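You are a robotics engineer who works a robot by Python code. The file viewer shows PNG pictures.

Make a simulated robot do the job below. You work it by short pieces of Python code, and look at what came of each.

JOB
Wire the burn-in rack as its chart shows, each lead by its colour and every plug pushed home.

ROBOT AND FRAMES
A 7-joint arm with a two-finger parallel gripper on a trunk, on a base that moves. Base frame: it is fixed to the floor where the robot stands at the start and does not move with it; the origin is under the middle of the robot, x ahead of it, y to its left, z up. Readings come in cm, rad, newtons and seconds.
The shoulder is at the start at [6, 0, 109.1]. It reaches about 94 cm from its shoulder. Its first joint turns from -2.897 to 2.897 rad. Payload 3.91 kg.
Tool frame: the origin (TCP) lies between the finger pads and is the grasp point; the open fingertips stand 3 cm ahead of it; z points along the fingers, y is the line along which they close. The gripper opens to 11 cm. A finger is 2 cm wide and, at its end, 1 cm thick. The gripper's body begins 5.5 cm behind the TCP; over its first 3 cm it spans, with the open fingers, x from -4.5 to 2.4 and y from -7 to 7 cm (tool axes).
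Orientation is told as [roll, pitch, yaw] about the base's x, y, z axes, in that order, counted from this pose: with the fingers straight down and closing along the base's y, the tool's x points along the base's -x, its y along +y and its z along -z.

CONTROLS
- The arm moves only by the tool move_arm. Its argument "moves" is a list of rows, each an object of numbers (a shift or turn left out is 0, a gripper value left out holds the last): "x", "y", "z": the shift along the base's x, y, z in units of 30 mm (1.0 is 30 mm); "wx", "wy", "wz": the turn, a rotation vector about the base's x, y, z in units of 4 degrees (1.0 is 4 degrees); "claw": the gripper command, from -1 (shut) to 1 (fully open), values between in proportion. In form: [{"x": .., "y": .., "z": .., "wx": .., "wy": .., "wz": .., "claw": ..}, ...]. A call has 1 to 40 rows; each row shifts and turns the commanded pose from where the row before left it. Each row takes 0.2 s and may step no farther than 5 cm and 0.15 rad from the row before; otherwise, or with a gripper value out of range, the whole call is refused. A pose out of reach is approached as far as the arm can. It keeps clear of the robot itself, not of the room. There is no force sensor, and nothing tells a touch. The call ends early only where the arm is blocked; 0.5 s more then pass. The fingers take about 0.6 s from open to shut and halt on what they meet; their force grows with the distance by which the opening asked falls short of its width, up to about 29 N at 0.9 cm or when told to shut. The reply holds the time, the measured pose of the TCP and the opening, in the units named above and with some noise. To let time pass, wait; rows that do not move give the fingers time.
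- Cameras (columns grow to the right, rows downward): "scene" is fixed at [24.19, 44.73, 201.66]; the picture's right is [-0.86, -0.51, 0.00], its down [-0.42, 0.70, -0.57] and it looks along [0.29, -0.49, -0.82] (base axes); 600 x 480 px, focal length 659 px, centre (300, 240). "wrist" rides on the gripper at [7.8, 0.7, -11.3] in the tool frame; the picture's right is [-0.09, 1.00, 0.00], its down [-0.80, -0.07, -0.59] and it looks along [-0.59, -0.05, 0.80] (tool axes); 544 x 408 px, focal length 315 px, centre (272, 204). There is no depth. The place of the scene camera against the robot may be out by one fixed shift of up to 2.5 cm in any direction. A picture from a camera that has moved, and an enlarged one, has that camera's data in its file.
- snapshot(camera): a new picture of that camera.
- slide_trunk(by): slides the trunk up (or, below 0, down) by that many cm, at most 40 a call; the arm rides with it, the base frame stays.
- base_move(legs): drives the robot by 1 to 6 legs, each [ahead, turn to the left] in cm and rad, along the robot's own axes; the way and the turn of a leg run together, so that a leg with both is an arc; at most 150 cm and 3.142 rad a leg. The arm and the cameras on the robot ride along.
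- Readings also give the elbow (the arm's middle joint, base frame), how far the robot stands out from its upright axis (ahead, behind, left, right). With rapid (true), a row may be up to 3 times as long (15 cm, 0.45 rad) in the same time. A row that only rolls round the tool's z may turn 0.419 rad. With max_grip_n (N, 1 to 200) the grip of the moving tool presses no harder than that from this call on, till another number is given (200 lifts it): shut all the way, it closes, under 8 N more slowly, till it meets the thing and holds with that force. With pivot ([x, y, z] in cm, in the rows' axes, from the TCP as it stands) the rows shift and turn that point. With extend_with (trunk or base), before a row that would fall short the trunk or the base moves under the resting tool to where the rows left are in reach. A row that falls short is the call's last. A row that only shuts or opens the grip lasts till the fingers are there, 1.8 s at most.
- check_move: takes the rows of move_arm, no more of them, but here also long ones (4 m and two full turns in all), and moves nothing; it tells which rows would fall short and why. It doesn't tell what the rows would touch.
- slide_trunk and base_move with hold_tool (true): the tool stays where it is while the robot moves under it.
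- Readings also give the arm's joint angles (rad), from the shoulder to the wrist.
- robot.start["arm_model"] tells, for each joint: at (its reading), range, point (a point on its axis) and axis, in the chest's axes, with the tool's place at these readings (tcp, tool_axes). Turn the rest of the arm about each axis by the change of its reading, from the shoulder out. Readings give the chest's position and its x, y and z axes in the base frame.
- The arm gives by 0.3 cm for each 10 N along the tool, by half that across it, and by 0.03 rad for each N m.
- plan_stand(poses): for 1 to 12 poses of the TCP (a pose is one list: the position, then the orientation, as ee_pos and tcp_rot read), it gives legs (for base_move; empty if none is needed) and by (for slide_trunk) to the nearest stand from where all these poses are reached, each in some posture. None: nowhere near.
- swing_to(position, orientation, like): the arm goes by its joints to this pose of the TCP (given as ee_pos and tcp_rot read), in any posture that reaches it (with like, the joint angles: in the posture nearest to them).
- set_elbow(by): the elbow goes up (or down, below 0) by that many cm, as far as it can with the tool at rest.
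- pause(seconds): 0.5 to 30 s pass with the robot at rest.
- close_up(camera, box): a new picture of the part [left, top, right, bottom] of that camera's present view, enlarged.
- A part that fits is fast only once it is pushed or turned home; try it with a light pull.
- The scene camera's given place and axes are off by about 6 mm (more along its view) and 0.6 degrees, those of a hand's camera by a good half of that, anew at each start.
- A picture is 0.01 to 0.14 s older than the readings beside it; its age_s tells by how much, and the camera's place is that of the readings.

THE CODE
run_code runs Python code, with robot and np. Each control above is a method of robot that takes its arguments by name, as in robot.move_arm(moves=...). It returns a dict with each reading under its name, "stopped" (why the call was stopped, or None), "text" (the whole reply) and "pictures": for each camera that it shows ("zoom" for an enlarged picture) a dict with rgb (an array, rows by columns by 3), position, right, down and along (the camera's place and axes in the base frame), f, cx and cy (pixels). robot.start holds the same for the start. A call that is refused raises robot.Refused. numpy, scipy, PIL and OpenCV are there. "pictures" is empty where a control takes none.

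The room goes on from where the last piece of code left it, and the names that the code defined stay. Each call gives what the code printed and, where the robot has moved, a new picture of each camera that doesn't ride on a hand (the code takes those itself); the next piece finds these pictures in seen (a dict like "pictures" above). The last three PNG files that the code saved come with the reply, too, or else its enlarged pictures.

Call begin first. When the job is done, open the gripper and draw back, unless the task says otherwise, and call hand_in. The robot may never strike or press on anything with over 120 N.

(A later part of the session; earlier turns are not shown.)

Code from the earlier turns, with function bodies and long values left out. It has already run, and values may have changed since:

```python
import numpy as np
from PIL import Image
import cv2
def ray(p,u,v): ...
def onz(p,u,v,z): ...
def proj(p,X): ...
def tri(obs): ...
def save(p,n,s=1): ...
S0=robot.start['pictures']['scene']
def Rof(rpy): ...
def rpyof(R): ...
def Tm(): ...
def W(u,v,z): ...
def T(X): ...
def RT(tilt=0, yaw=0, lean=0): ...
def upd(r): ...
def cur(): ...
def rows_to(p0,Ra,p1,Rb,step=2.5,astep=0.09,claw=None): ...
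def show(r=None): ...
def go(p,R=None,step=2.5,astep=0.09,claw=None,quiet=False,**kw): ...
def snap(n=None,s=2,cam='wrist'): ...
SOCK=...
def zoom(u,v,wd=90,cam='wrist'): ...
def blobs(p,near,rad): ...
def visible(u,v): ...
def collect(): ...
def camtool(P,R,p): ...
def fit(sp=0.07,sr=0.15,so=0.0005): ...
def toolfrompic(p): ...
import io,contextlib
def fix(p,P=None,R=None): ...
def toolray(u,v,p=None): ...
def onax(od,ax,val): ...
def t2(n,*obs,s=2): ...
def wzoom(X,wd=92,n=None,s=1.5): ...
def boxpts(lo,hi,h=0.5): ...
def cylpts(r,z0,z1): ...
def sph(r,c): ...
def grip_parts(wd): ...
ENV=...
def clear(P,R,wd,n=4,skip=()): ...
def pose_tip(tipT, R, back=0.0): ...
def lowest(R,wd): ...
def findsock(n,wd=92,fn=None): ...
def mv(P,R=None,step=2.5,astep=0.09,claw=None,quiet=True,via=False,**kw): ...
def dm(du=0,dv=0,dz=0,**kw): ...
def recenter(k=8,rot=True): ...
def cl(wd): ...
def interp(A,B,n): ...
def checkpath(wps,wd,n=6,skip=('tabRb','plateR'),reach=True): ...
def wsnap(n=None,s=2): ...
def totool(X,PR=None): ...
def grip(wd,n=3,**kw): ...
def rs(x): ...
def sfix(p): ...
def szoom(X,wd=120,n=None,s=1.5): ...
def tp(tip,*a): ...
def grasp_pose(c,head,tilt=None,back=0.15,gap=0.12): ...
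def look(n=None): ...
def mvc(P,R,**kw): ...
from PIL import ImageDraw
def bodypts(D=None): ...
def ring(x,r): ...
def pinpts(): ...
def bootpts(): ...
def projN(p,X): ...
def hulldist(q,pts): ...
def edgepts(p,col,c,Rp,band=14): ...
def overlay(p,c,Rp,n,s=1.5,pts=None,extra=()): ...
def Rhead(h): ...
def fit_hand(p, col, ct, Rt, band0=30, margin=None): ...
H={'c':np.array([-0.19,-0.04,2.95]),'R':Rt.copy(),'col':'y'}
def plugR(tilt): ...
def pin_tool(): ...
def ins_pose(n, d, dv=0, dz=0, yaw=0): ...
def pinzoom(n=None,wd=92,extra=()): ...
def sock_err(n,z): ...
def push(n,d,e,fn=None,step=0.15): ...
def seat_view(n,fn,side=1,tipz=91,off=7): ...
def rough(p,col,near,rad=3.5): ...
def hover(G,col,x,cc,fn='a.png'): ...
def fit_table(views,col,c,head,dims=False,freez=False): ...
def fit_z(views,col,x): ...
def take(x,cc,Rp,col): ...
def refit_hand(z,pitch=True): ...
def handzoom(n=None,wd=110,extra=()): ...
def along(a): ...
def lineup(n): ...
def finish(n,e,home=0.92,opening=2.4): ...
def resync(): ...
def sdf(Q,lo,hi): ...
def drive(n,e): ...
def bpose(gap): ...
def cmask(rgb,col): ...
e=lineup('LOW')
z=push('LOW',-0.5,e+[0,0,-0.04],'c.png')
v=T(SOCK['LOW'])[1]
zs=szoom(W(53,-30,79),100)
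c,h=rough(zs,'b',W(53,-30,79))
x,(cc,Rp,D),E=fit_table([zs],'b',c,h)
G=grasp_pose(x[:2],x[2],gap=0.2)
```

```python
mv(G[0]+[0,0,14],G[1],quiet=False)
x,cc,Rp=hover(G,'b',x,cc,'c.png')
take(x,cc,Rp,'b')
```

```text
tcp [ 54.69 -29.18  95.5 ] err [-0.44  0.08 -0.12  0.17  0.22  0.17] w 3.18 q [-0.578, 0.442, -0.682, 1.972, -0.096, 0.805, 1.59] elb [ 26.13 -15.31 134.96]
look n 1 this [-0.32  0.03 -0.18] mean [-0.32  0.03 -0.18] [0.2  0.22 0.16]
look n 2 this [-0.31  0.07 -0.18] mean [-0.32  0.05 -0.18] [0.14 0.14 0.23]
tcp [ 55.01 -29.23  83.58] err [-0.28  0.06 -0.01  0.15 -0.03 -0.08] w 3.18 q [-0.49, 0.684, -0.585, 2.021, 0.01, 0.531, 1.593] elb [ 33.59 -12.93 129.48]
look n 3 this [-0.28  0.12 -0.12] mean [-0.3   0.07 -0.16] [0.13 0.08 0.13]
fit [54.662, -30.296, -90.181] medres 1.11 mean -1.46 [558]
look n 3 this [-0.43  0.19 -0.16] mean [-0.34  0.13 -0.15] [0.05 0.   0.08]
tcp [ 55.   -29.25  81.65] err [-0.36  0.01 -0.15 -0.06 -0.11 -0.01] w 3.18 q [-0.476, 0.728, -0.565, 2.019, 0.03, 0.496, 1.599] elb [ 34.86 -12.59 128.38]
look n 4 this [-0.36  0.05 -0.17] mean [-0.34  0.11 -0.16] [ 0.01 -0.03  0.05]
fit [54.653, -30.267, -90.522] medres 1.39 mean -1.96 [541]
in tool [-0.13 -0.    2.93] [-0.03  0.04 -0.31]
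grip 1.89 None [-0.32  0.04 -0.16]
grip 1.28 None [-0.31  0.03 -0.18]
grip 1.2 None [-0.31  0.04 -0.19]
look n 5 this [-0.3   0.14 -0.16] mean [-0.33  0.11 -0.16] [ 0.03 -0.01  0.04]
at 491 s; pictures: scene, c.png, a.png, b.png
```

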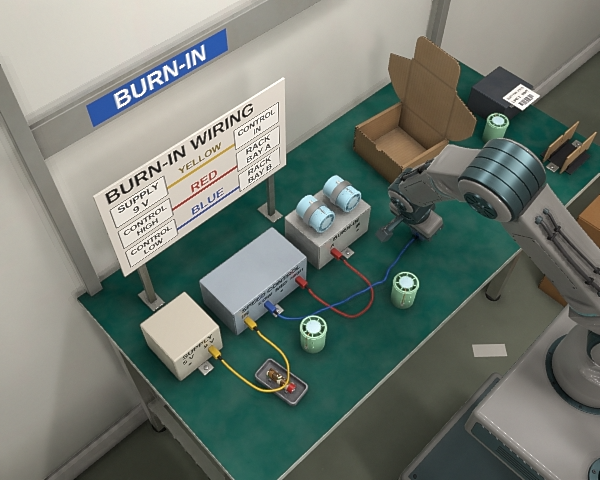

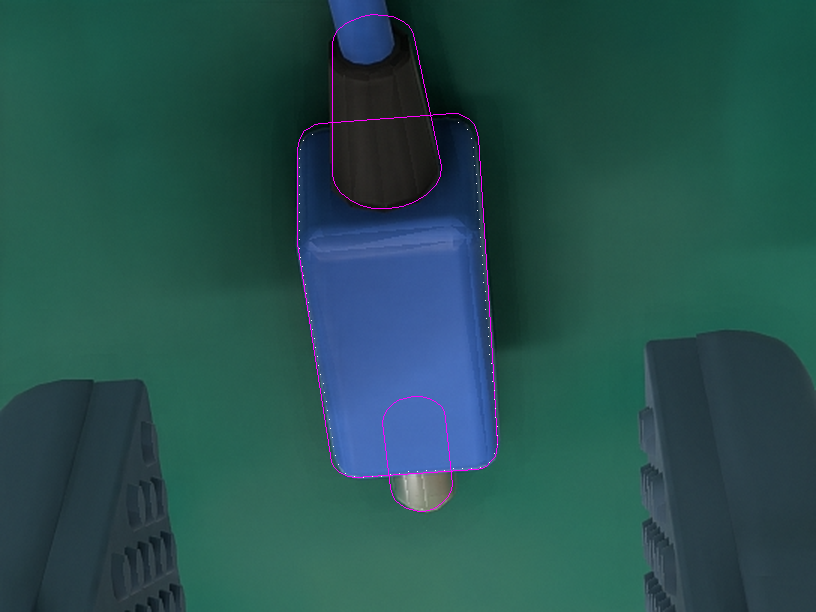

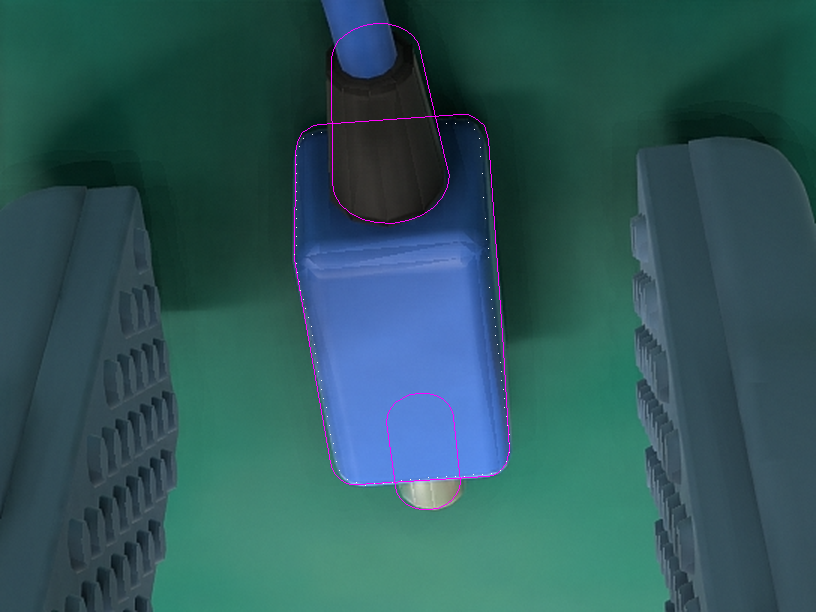

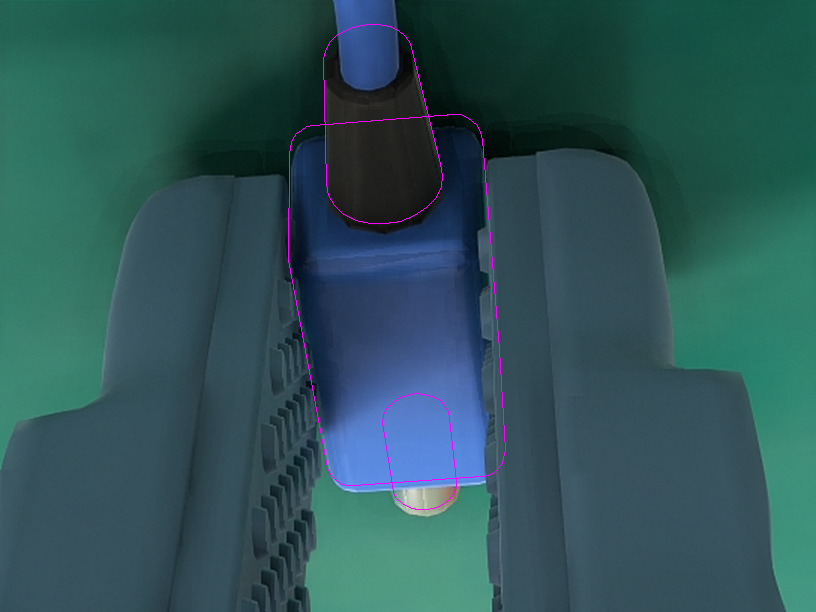

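```python
A=ins_pose('B',2.3,0,0.4)
wp=[tp((55.5,-28.5,84),20,-85),tp((58.5,-24,88),20,-55),tp((59,-19.5,87),20,-20),A]
checkpath(wp,1.2,n=5)
for B in wp[:2]: mv(*B,step=0.8,astep=0.05)
zw=szoom(W(52,-12,80),200,'a.png')
for B in wp[2:]: mvc(*B,step=0.8,astep=0.05)
show();look('b.png');z=handzoom('c.png',130,[SOCK['B']]);refit_hand(z);refit_hand(z,False)
```

```text
[ 55.41 -27.48  86.82] [(3.86, 'body', 'rack'), (5.72, 'body', 'fanB')]
[ 57.91 -23.16  90.82] [(3.91, 'fing', 'rack'), (4.97, 'body', 'fanB'), (6.07, 'body', 'rack')]
[ 58.04 -19.15  89.82] [(3.36, 'fing', 'rack'), (5.44, 'body', 'fanB'), (5.49, 'fing', 'fanB')]
[ 58.16 -18.61  85.08] [(3.41, 'fing', 'rack'), (5.63, 'fing', 'pA'), (5.64, 'block', 'fanB')]
every row is in reach
t 500.2 T [ 58.06 -18.49  85.13] rpy [  0.06 -20.05  -0.07] w 1.2 stop None q [-0.113, 0.51, 0.002, 2.133, -0.284, 0.159, 0.407] elb [ 31.23 -21.01 133.24]
look n 1 this [-0.46  0.25 -0.17] mean [-0.46  0.25 -0.17] [ 0.14 -0.05  0.05]
refit [-0.07  0.  ] 3.5 109 0.33
refit [-0.03  0.  ] 0.0 86 0.28
at 500 s; pictures: scene, a.png, b.png, c.png
```

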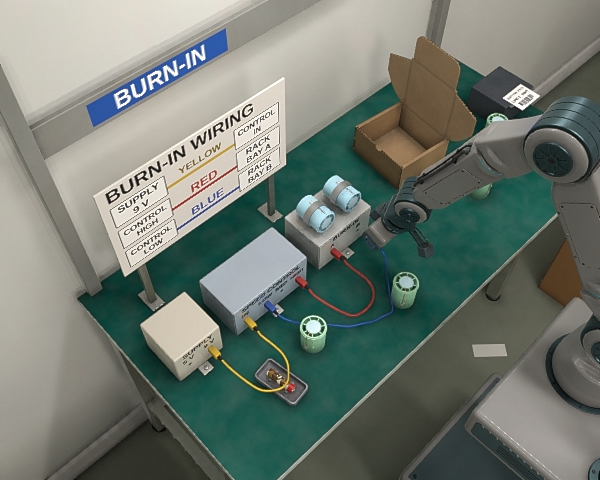

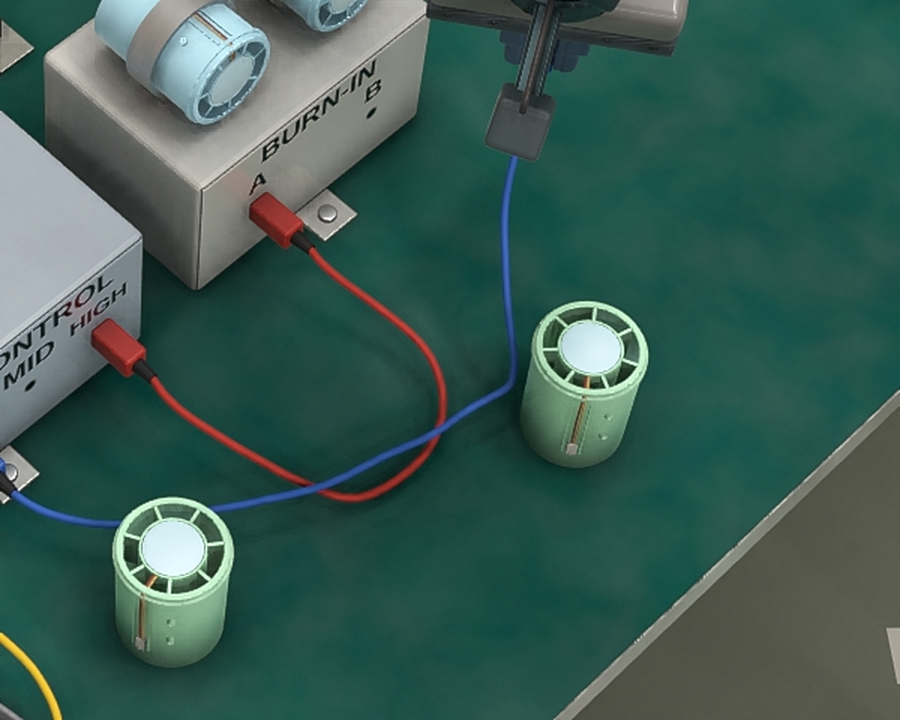

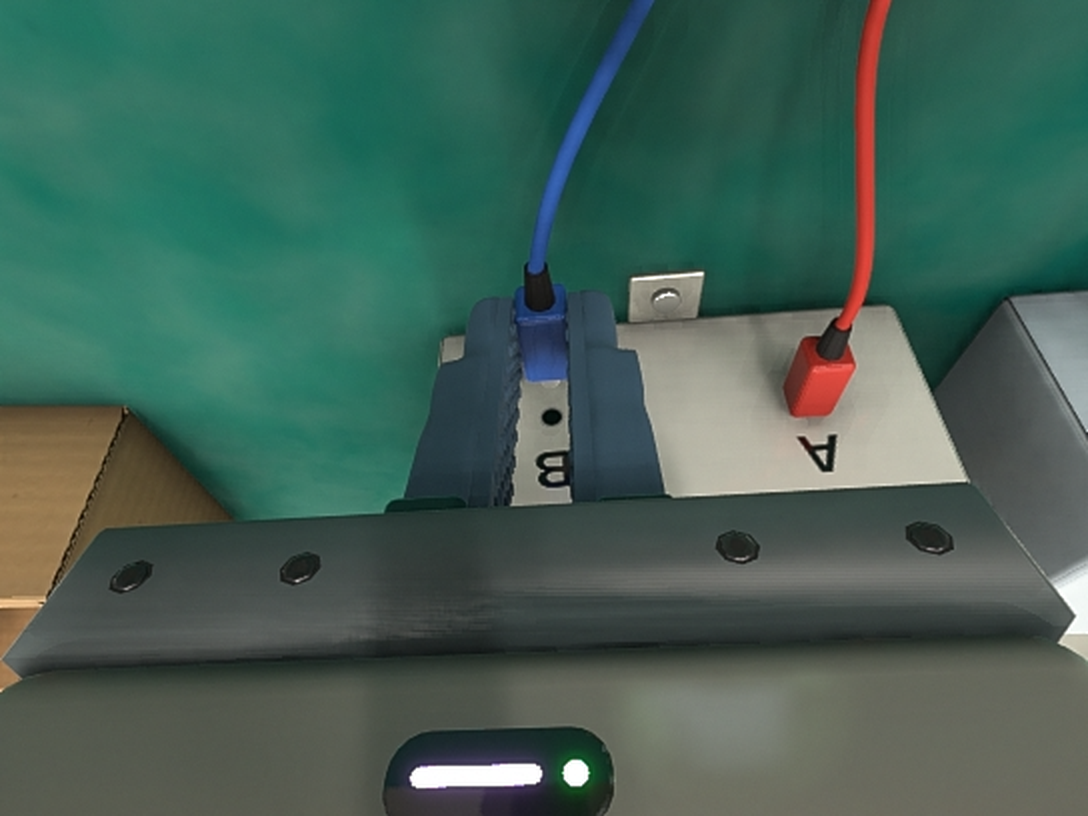

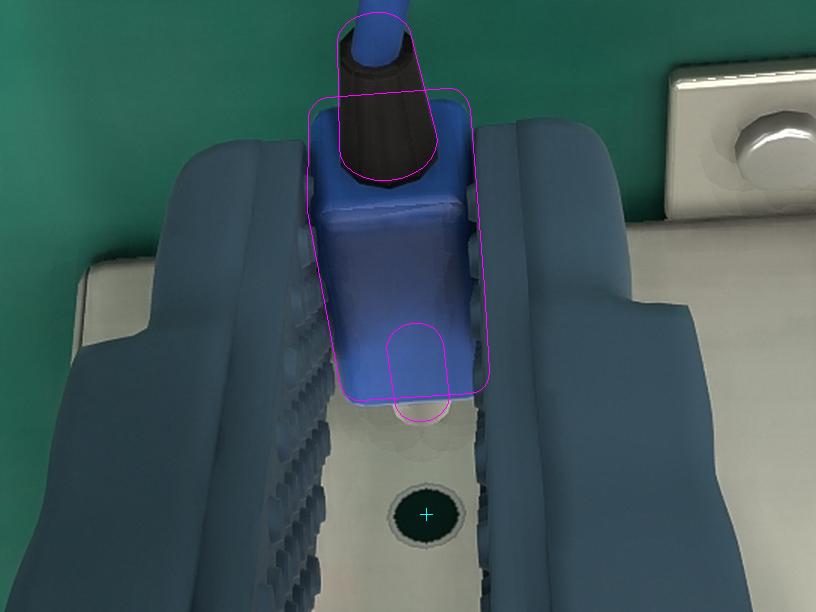

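```python
H['c'],H['R']=refit_hand(z,False);along(0.13);print(H['c'])
e=lineup('B')
z=push('B',-0.15,e,'b.png');z=push('B',-0.5,e+[0,0,-0.04],'c.png')
```

```text
refit [-0.03  0.  ] 0.0 86 0.28
[-0.22 -0.05  3.03]
look n 2 this [-0.43  0.01 -0.07] mean [-0.45  0.13 -0.12] [-0.01  0.11  0.06]
2.0 None
look n 3 this [-0.27  0.2  -0.14] mean [-0.39  0.15 -0.13] [0.03 0.13 0.08]
1.5 [ 0.   -0.02  0.07]
look n 4 this [-0.32  0.16  0.01] mean [-0.37  0.15 -0.09] [0.06 0.15 0.07]
1.1 [0.   0.03 0.06]
look n 5 this [-0.53  0.21 -0.16] mean [-0.4   0.17 -0.1 ] [0.08 0.16 0.07]
d -0.15 lag [-0.04  0.01  0.07] [0.12 0.13 0.08] pin-sock [0.1  0.02 0.13] w 1.2
d -0.5 lag [-0.25 -0.06  0.04] [0.06 0.08 0.07] pin-sock [ 0.25 -0.04  0.07] w 1.2
at 505 s; pictures: scene, a.png, b.png, c.png
```

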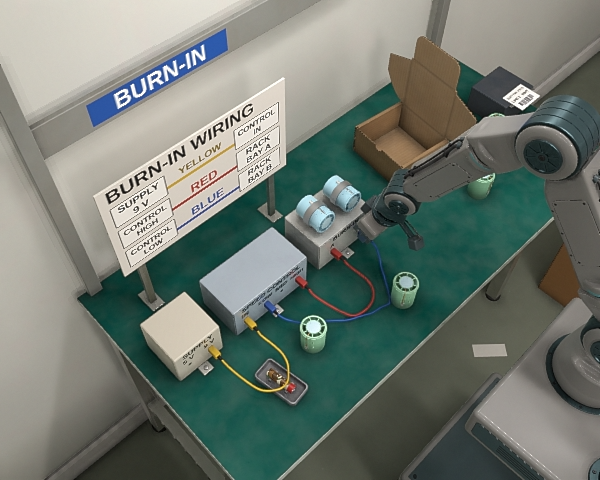

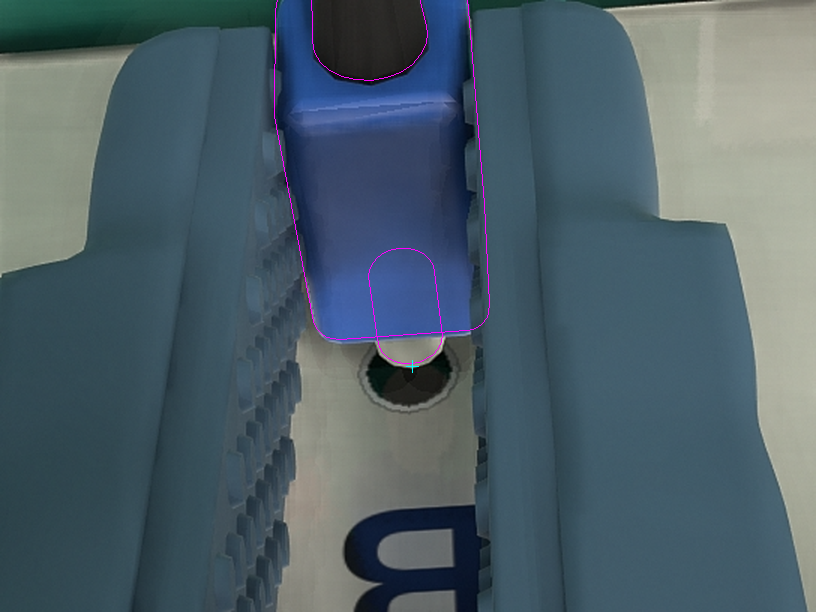

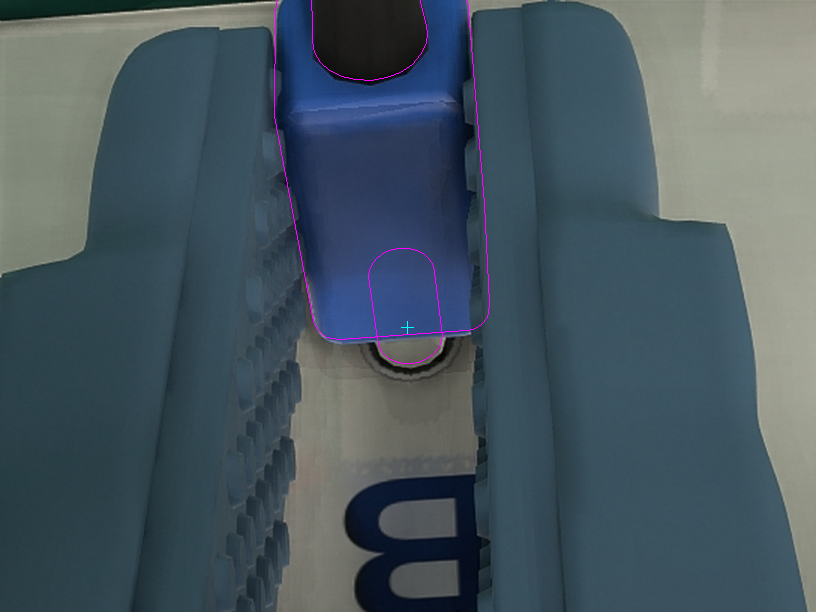

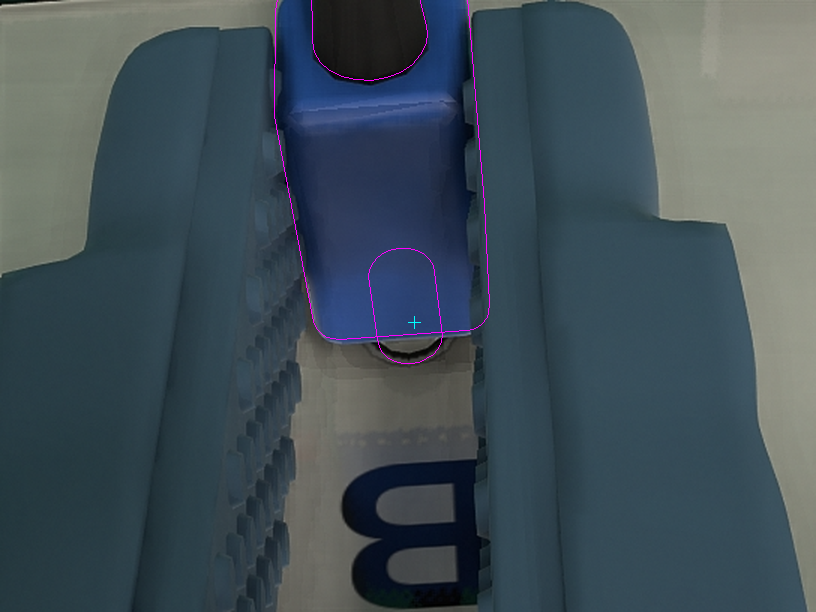

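```python
buf=io.StringIO()
with contextlib.redirect_stdout(buf): drive('B',e)
print('\n'.join(l for l in buf.getvalue().splitlines() if l.startswith('d ')))
```

```text
d -0.9 lag [-0.47 -0.08  0.09] [0.1  0.35 0.05] pin-sock [ 0.41 -0.06  0.06] w 1.2
d -1.2 lag [-0.39  0.02  0.05] [-0.07  0.31  0.15] pin-sock [0.79 0.03 0.02] w 1.2
d -1.4 lag [-0.54  0.03  0.12] [-0.28  0.45  0.14] pin-sock [0.84 0.04 0.08] w 1.2
d -1.55 lag [-0.64  0.01  0.16] [-0.21  0.57  0.11] pin-sock [0.88 0.02 0.12] w 1.2
at 507 s; pictures: scene, a.png, b.png, c.png
```

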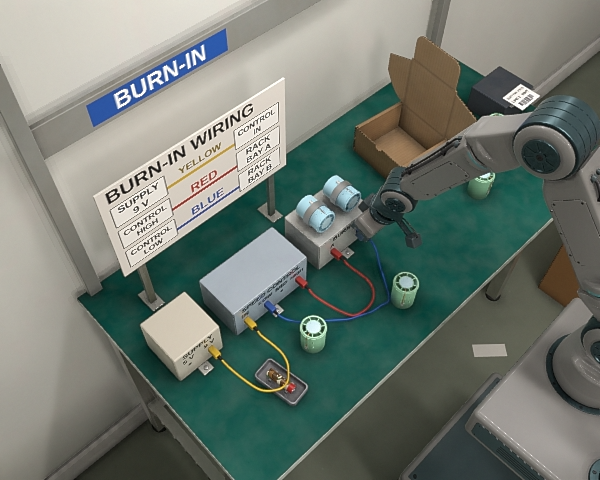

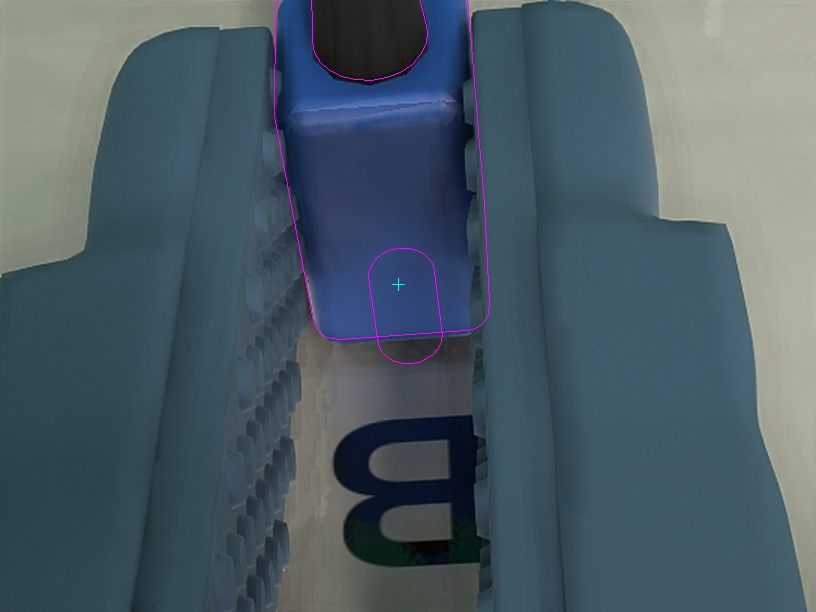

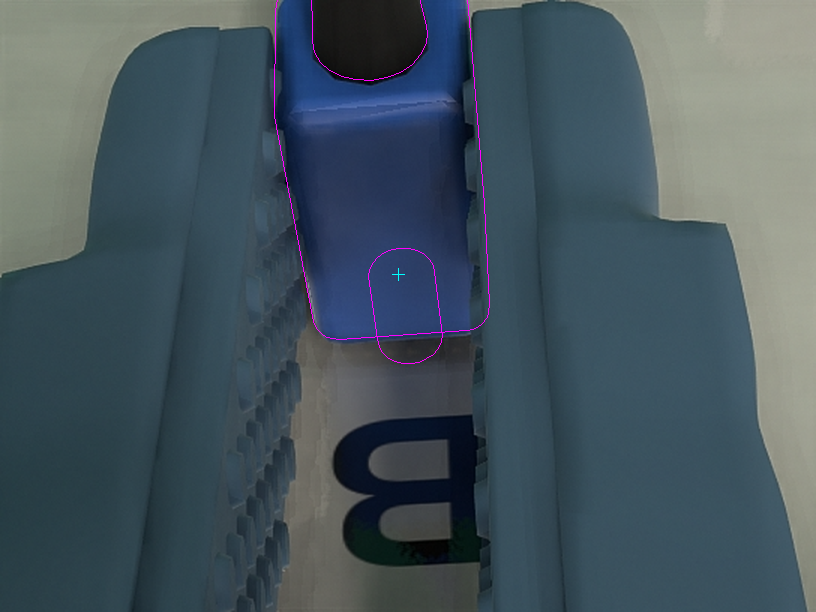

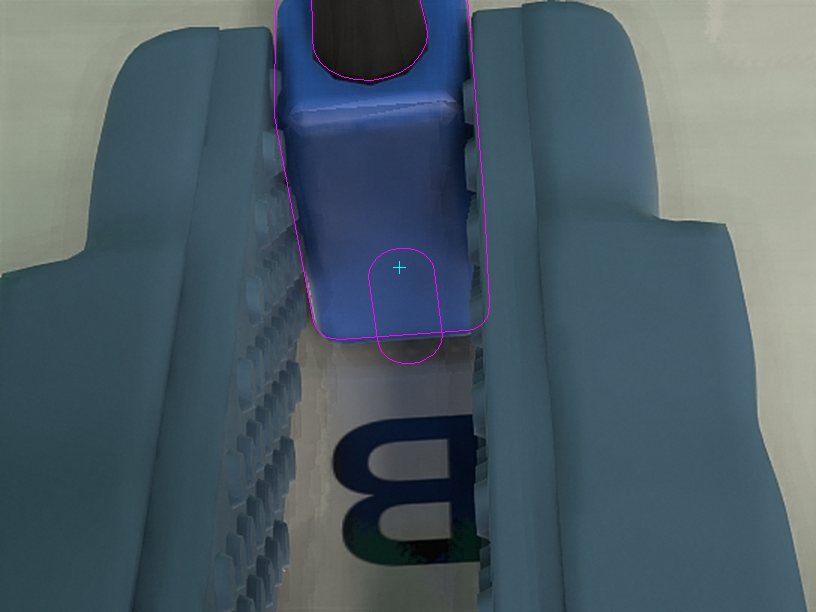

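```python
finish('B',e,home=0.88)
mv(*tp((58,-19,99),5,40));mv(*tp((60,-19,99),0,90),claw=cl(7))
ims=[]
for n in ('B','A','HIGH','LOW','IN','9V'):
    X=T(SOCK[n]);R=RT(0,90)
    P=pose_tip((X[0]+0.82-0.1,X[1]-0.5,97 if n in 'AB' else 95),R)
    if n=='B': checkpath([(P,R)],7,n=4)
    with contextlib.redirect_stdout(io.StringIO()):
        mv(P+W(0.3,0,0),R);look();mvc(P,R);look()
    z=wzoom(SOCK[n]+W(-0.9,0,0),90);im=Image.fromarray(z['rgb']);ImageDraw.Draw(im).text((5,5),n,fill=(255,0,255));ims.append(im);print(n,T(z['position']))
M=Image.new('RGB',(544*3,408*2))
for i,im in enumerate(ims): M.paste(im,(544*(i%3),408*(i//3)))
M.save('a.png')
```

```text
d -0.88 lag [-0.04  0.13  0.05] [-0.19  0.15  0.03] pin-sock [0.84 0.13 0.11] w 1.2
d -0.6799999999999999 lag [ 0.19  0.05 -0.07] [-0.1  -0.27  0.15] pin-sock [0.88 0.06 0.02] w 1.2
LARGE ERR [-0.96  0.25 -0.   -0.13  0.55  0.22] time_s: 510.1
ee_pos: [54.02, -34.15, 84.86]
tcp_rot: [-0.004, -0.343, -0.266]
gripper_width: 1.2
joint angles: [-0.075, 0.571, 0.035, 2.016, -0.276, 0.225, 0.375]
elbow: [26.3, -29.39, 132.33]
joints allow a turn about the tool's z of: [4.014, -4.189]
trunk travel left (down, up): [-46.4, 14.6]
robot x, y, heading: [-3.31, -24.39, -0.25]
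stands out: [60.2, 25.6, 25.8, 25.8]
chest position: [-3.18, -24.25, 101.85]
chest axes: [[0.9687, -0.2483, 0.0011], [0.2483, 0.9687, -0.0002], [-0.001, 0.0005, 1.0]]
d -1.38 lag [-0.56  0.05  0.07] [-0.23  0.43  0.13] pin-sock [0.8  0.05 0.05] w 1.2
d -0.93 lag [-0.12  0.06  0.  ] [-0.19  0.11  0.16] pin-sock [0.8  0.07 0.06] w 1.2
grip 1.58 None [-0.31  0.07 -0.13]
grip 2.4 None [-0.32  0.1  -0.14]
[ 64.54 -19.15 100.  ] [(4.2, 'fing', 'fanB'), (6.49, 'fing', 'fanA')]
every row is in reach
B [ 63.66 -27.11 111.28]
A [ 63.68 -19.12 111.23]
HIGH [ 63.68  -8.55 109.3 ]
LOW [ 63.68   0.27 109.3 ]
IN [ 63.72   5.68 109.28]
9V [ 63.57  14.5  109.23]
at 531 s; pictures: scene, a.png
```

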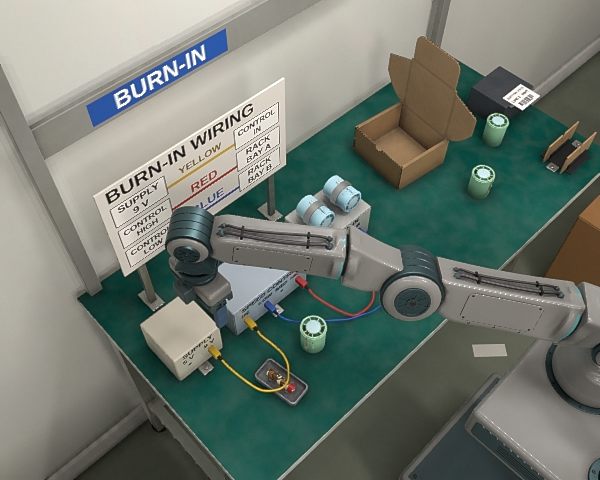

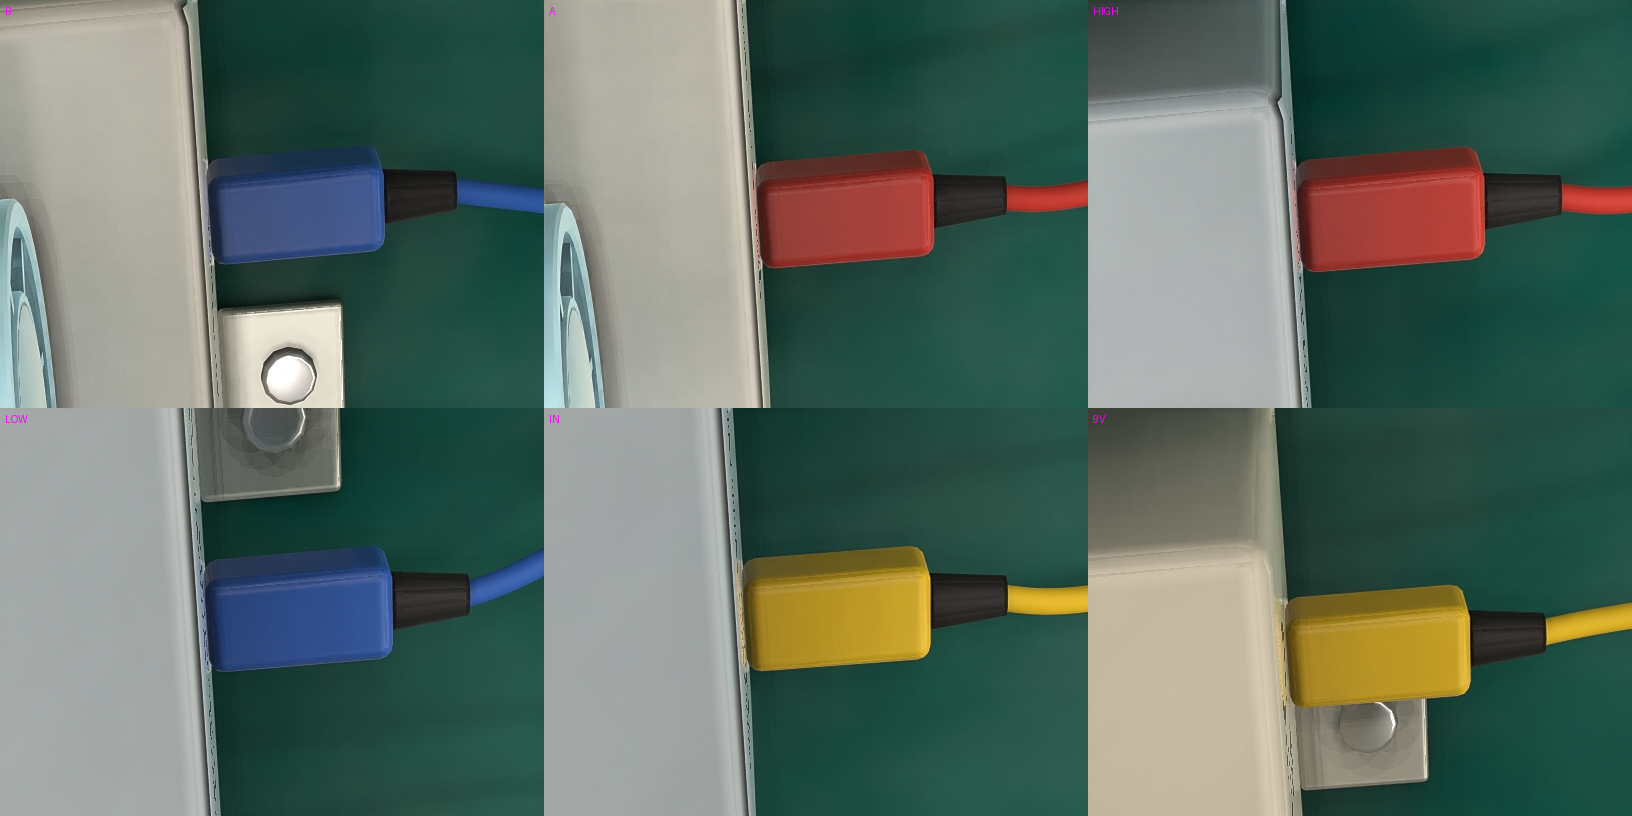

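```python
mv(*tp((55,10,108),0,50),claw=1);mv(*tp((44,-5,110),10,0))
look('b.png')
mv(*tp((36,-35,112),0,0));upd(robot.pause(seconds=3));show()
Sf=snap(cam='scene')
d=np.abs(cv2.GaussianBlur(Sf['rgb'],(0,0),1).astype(int)-cv2.GaussianBlur(S0['rgb'],(0,0),1).astype(int)).max(2)
Image.fromarray(np.clip(d*4,0,255).astype(np.uint8)).resize((1200,960)).save('a.png')
zz=szoom(W(60,3,85),300,'c.png',2)
```

```text
LARGE ERR [-0.81 -2.01 -0.31 -0.05 -0.41  0.07] time_s: 533.7
ee_pos: [54.36, -6.75, 110.69]
tcp_rot: [-0.006, -0.004, 0.604]
gripper_width: 11.01
joint angles: [-0.314, 0.478, 0.438, 1.326, -0.206, 1.375, -0.106]
elbow: [23.27, -22.67, 134.33]
joints allow a turn about the tool's z of: [3.316, -3.316]
trunk travel left (down, up): [-46.4, 14.6]
robot x, y, heading: [-3.29, -24.4, -0.25]
stands out: [57.4, 25.6, 36.7, 25.8]
chest position: [-3.14, -24.33, 101.97]
chest axes: [[0.9686, -0.2486, -0.0003], [0.2486, 0.9686, -0.0003], [0.0003, 0.0002, 1.0]]
LARGE ERR [-0.69 -2.27 -0.25 -0.06 -0.08  0.32] time_s: 536.2
ee_pos: [39.3, -18.41, 112.7]
tcp_rot: [-0.001, -0.176, -0.264]
gripper_width: 11.01
joint angles: [-0.175, -0.112, 0.295, 1.995, -0.056, 1.1, 0.504]
elbow: [2.17, -24.68, 140.12]
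joints allow a turn about the tool's z of: [2.443, -3.491]
trunk travel left (down, up): [-46.4, 14.6]
robot x, y, heading: [-3.29, -24.4, -0.25]
stands out: [43.0, 25.6, 25.8, 25.8]
chest position: [-3.15, -24.34, 101.98]
chest axes: [[0.9686, -0.2486, -0.0002], [0.2486, 0.9686, -0.0003], [0.0002, 0.0002, 1.0]]
look n 1 this [-0.69 -2.21 -0.29] mean [-0.69 -2.21 -0.29] [-0.05 -0.14  0.27]
LARGE ERR [-0.49 -2.13 -0.34 -0.34 -0.12  0.39] time_s: 539.9
ee_pos: [24.33, -45.25, 114.66]
tcp_rot: [-0.006, -0.002, -0.263]
gripper_width: 11.01
joint angles: [0.082, -0.274, -0.312, 2.066, -0.091, 1.335, -0.351]
elbow: [-4.23, -24.64, 139.56]
joints allow a turn about the tool's z of: [3.491, -3.84]
trunk travel left (down, up): [-46.4, 14.6]
robot x, y, heading: [-3.29, -24.4, -0.25]
stands out: [36.6, 25.6, 25.8, 25.8]
chest position: [-3.16, -24.35, 101.98]
chest axes: [[0.9686, -0.2485, -0.0001], [0.2485, 0.9686, -0.0001], [0.0001, 0.0001, 1.0]]
t 542.9 T [ 35.47 -37.16 114.71] rpy [-0.34 -0.11  0.39] w 11.01 stop None q [0.084, -0.276, -0.312, 2.066, -0.091, 1.335, -0.351] elb [  2.49 -24.88 139.56]
at 543 s; pictures: scene, b.png, a.png, c.png
```

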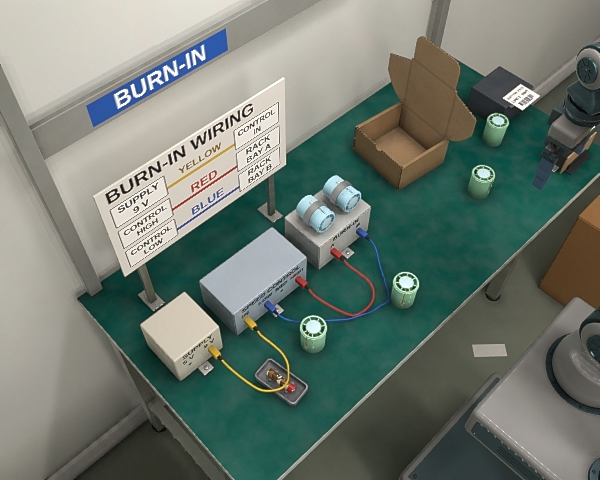

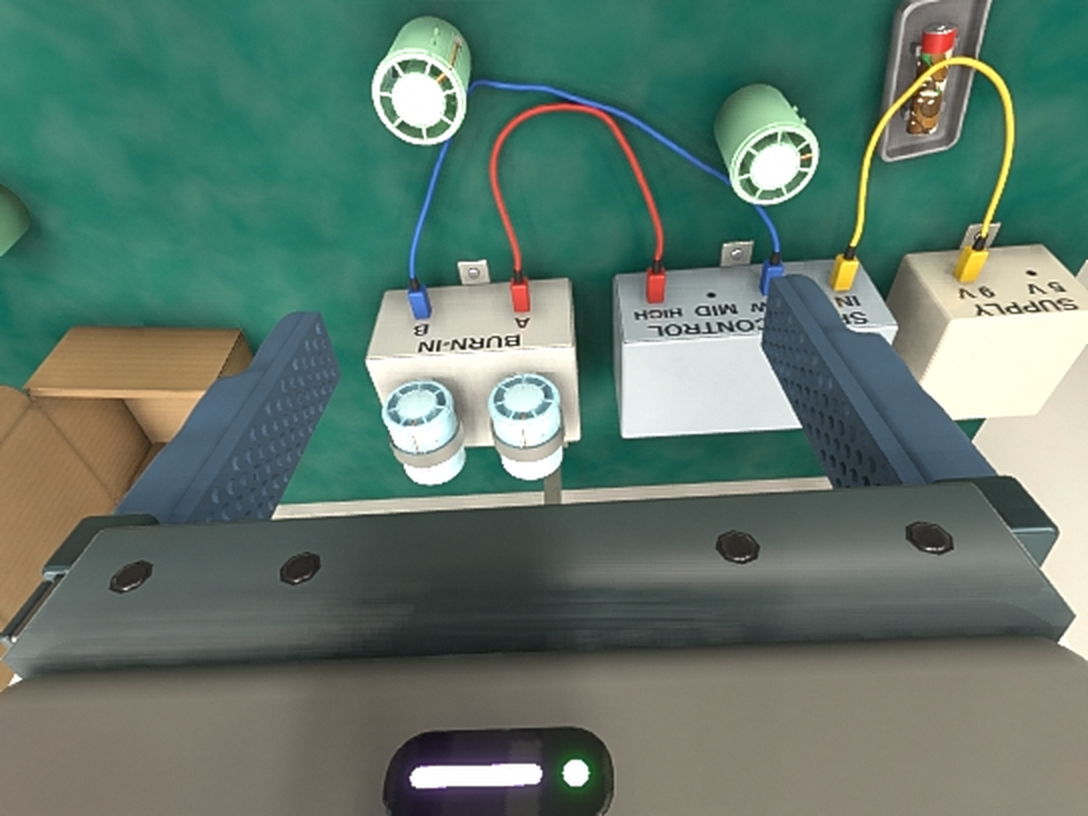

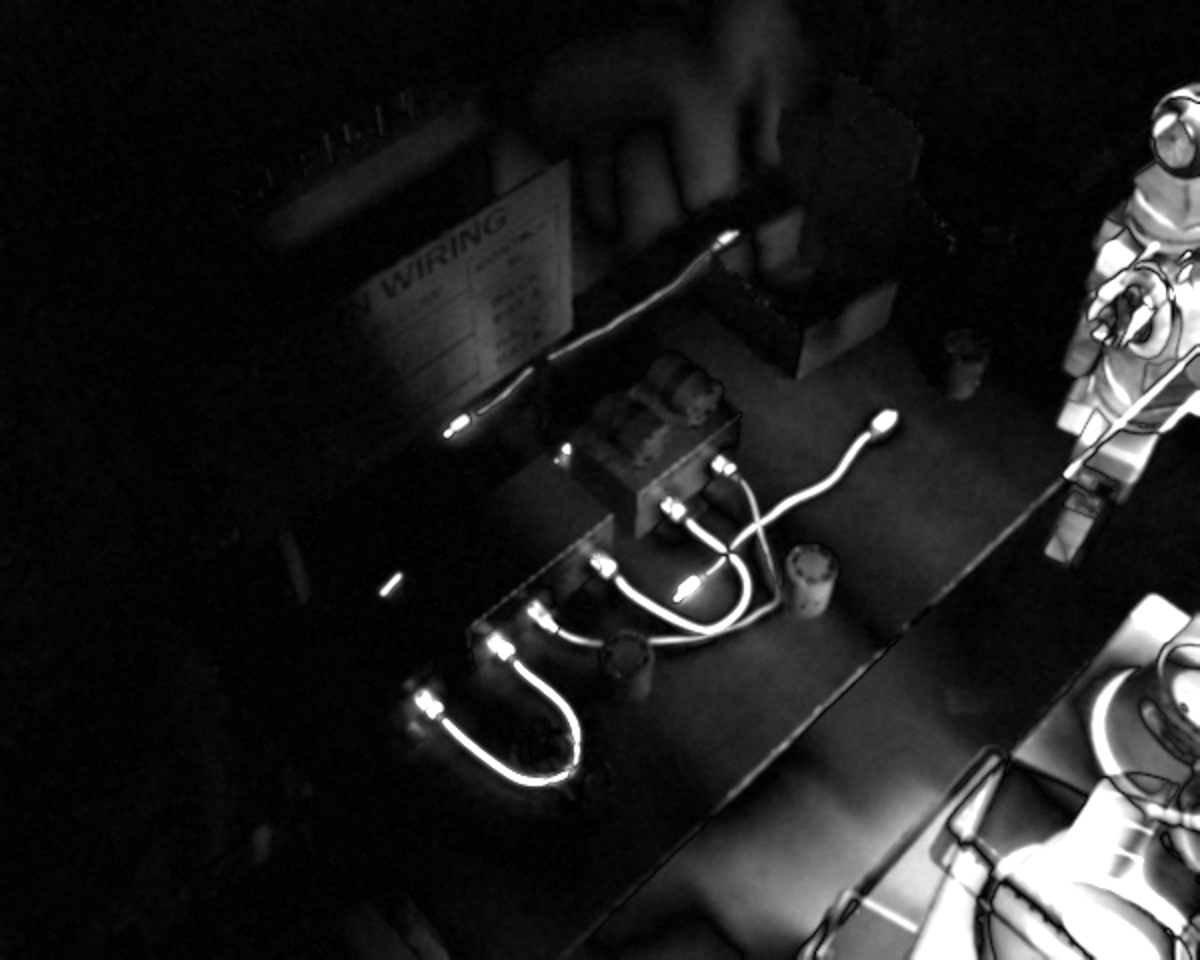

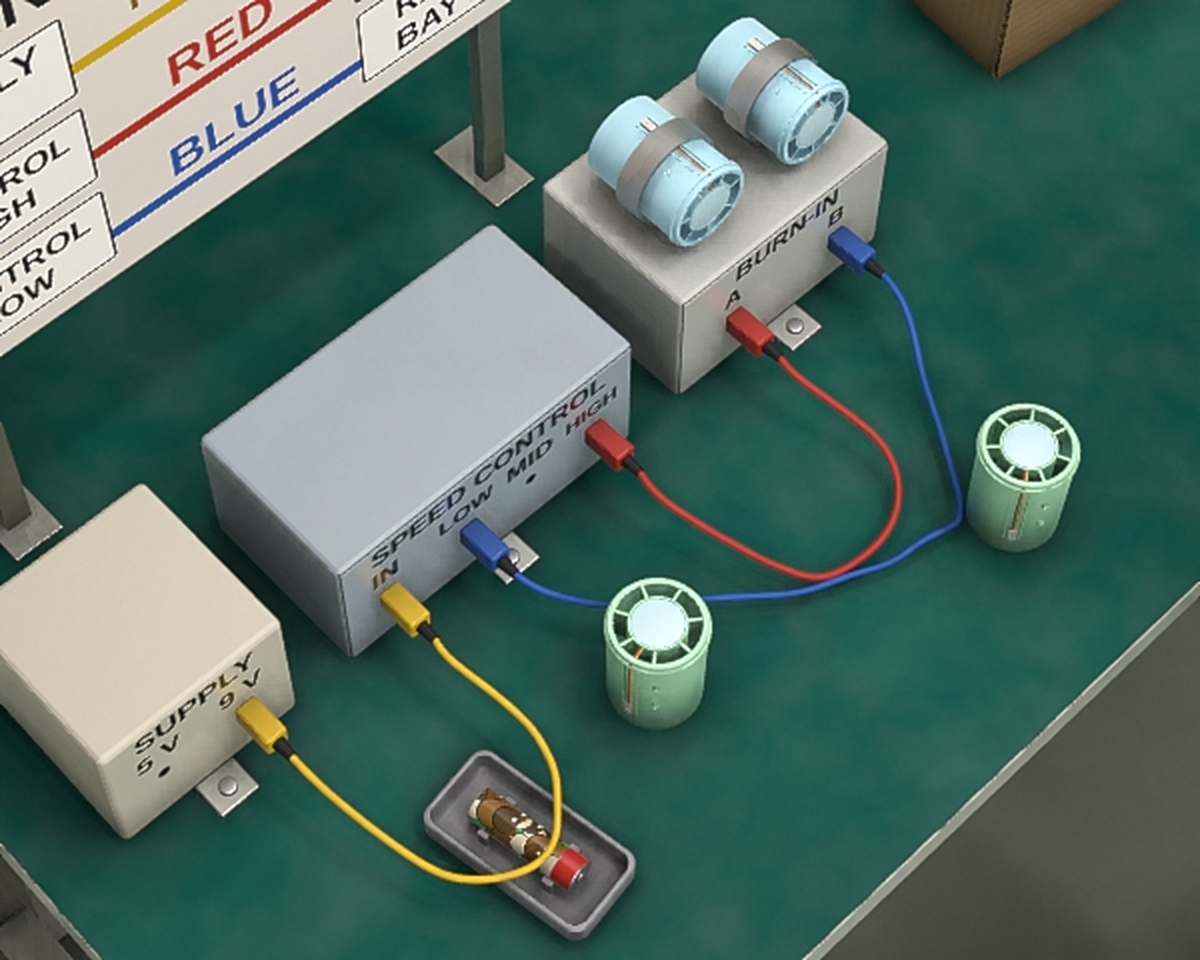

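Request:
hand_in()

```text
Handed in.
```

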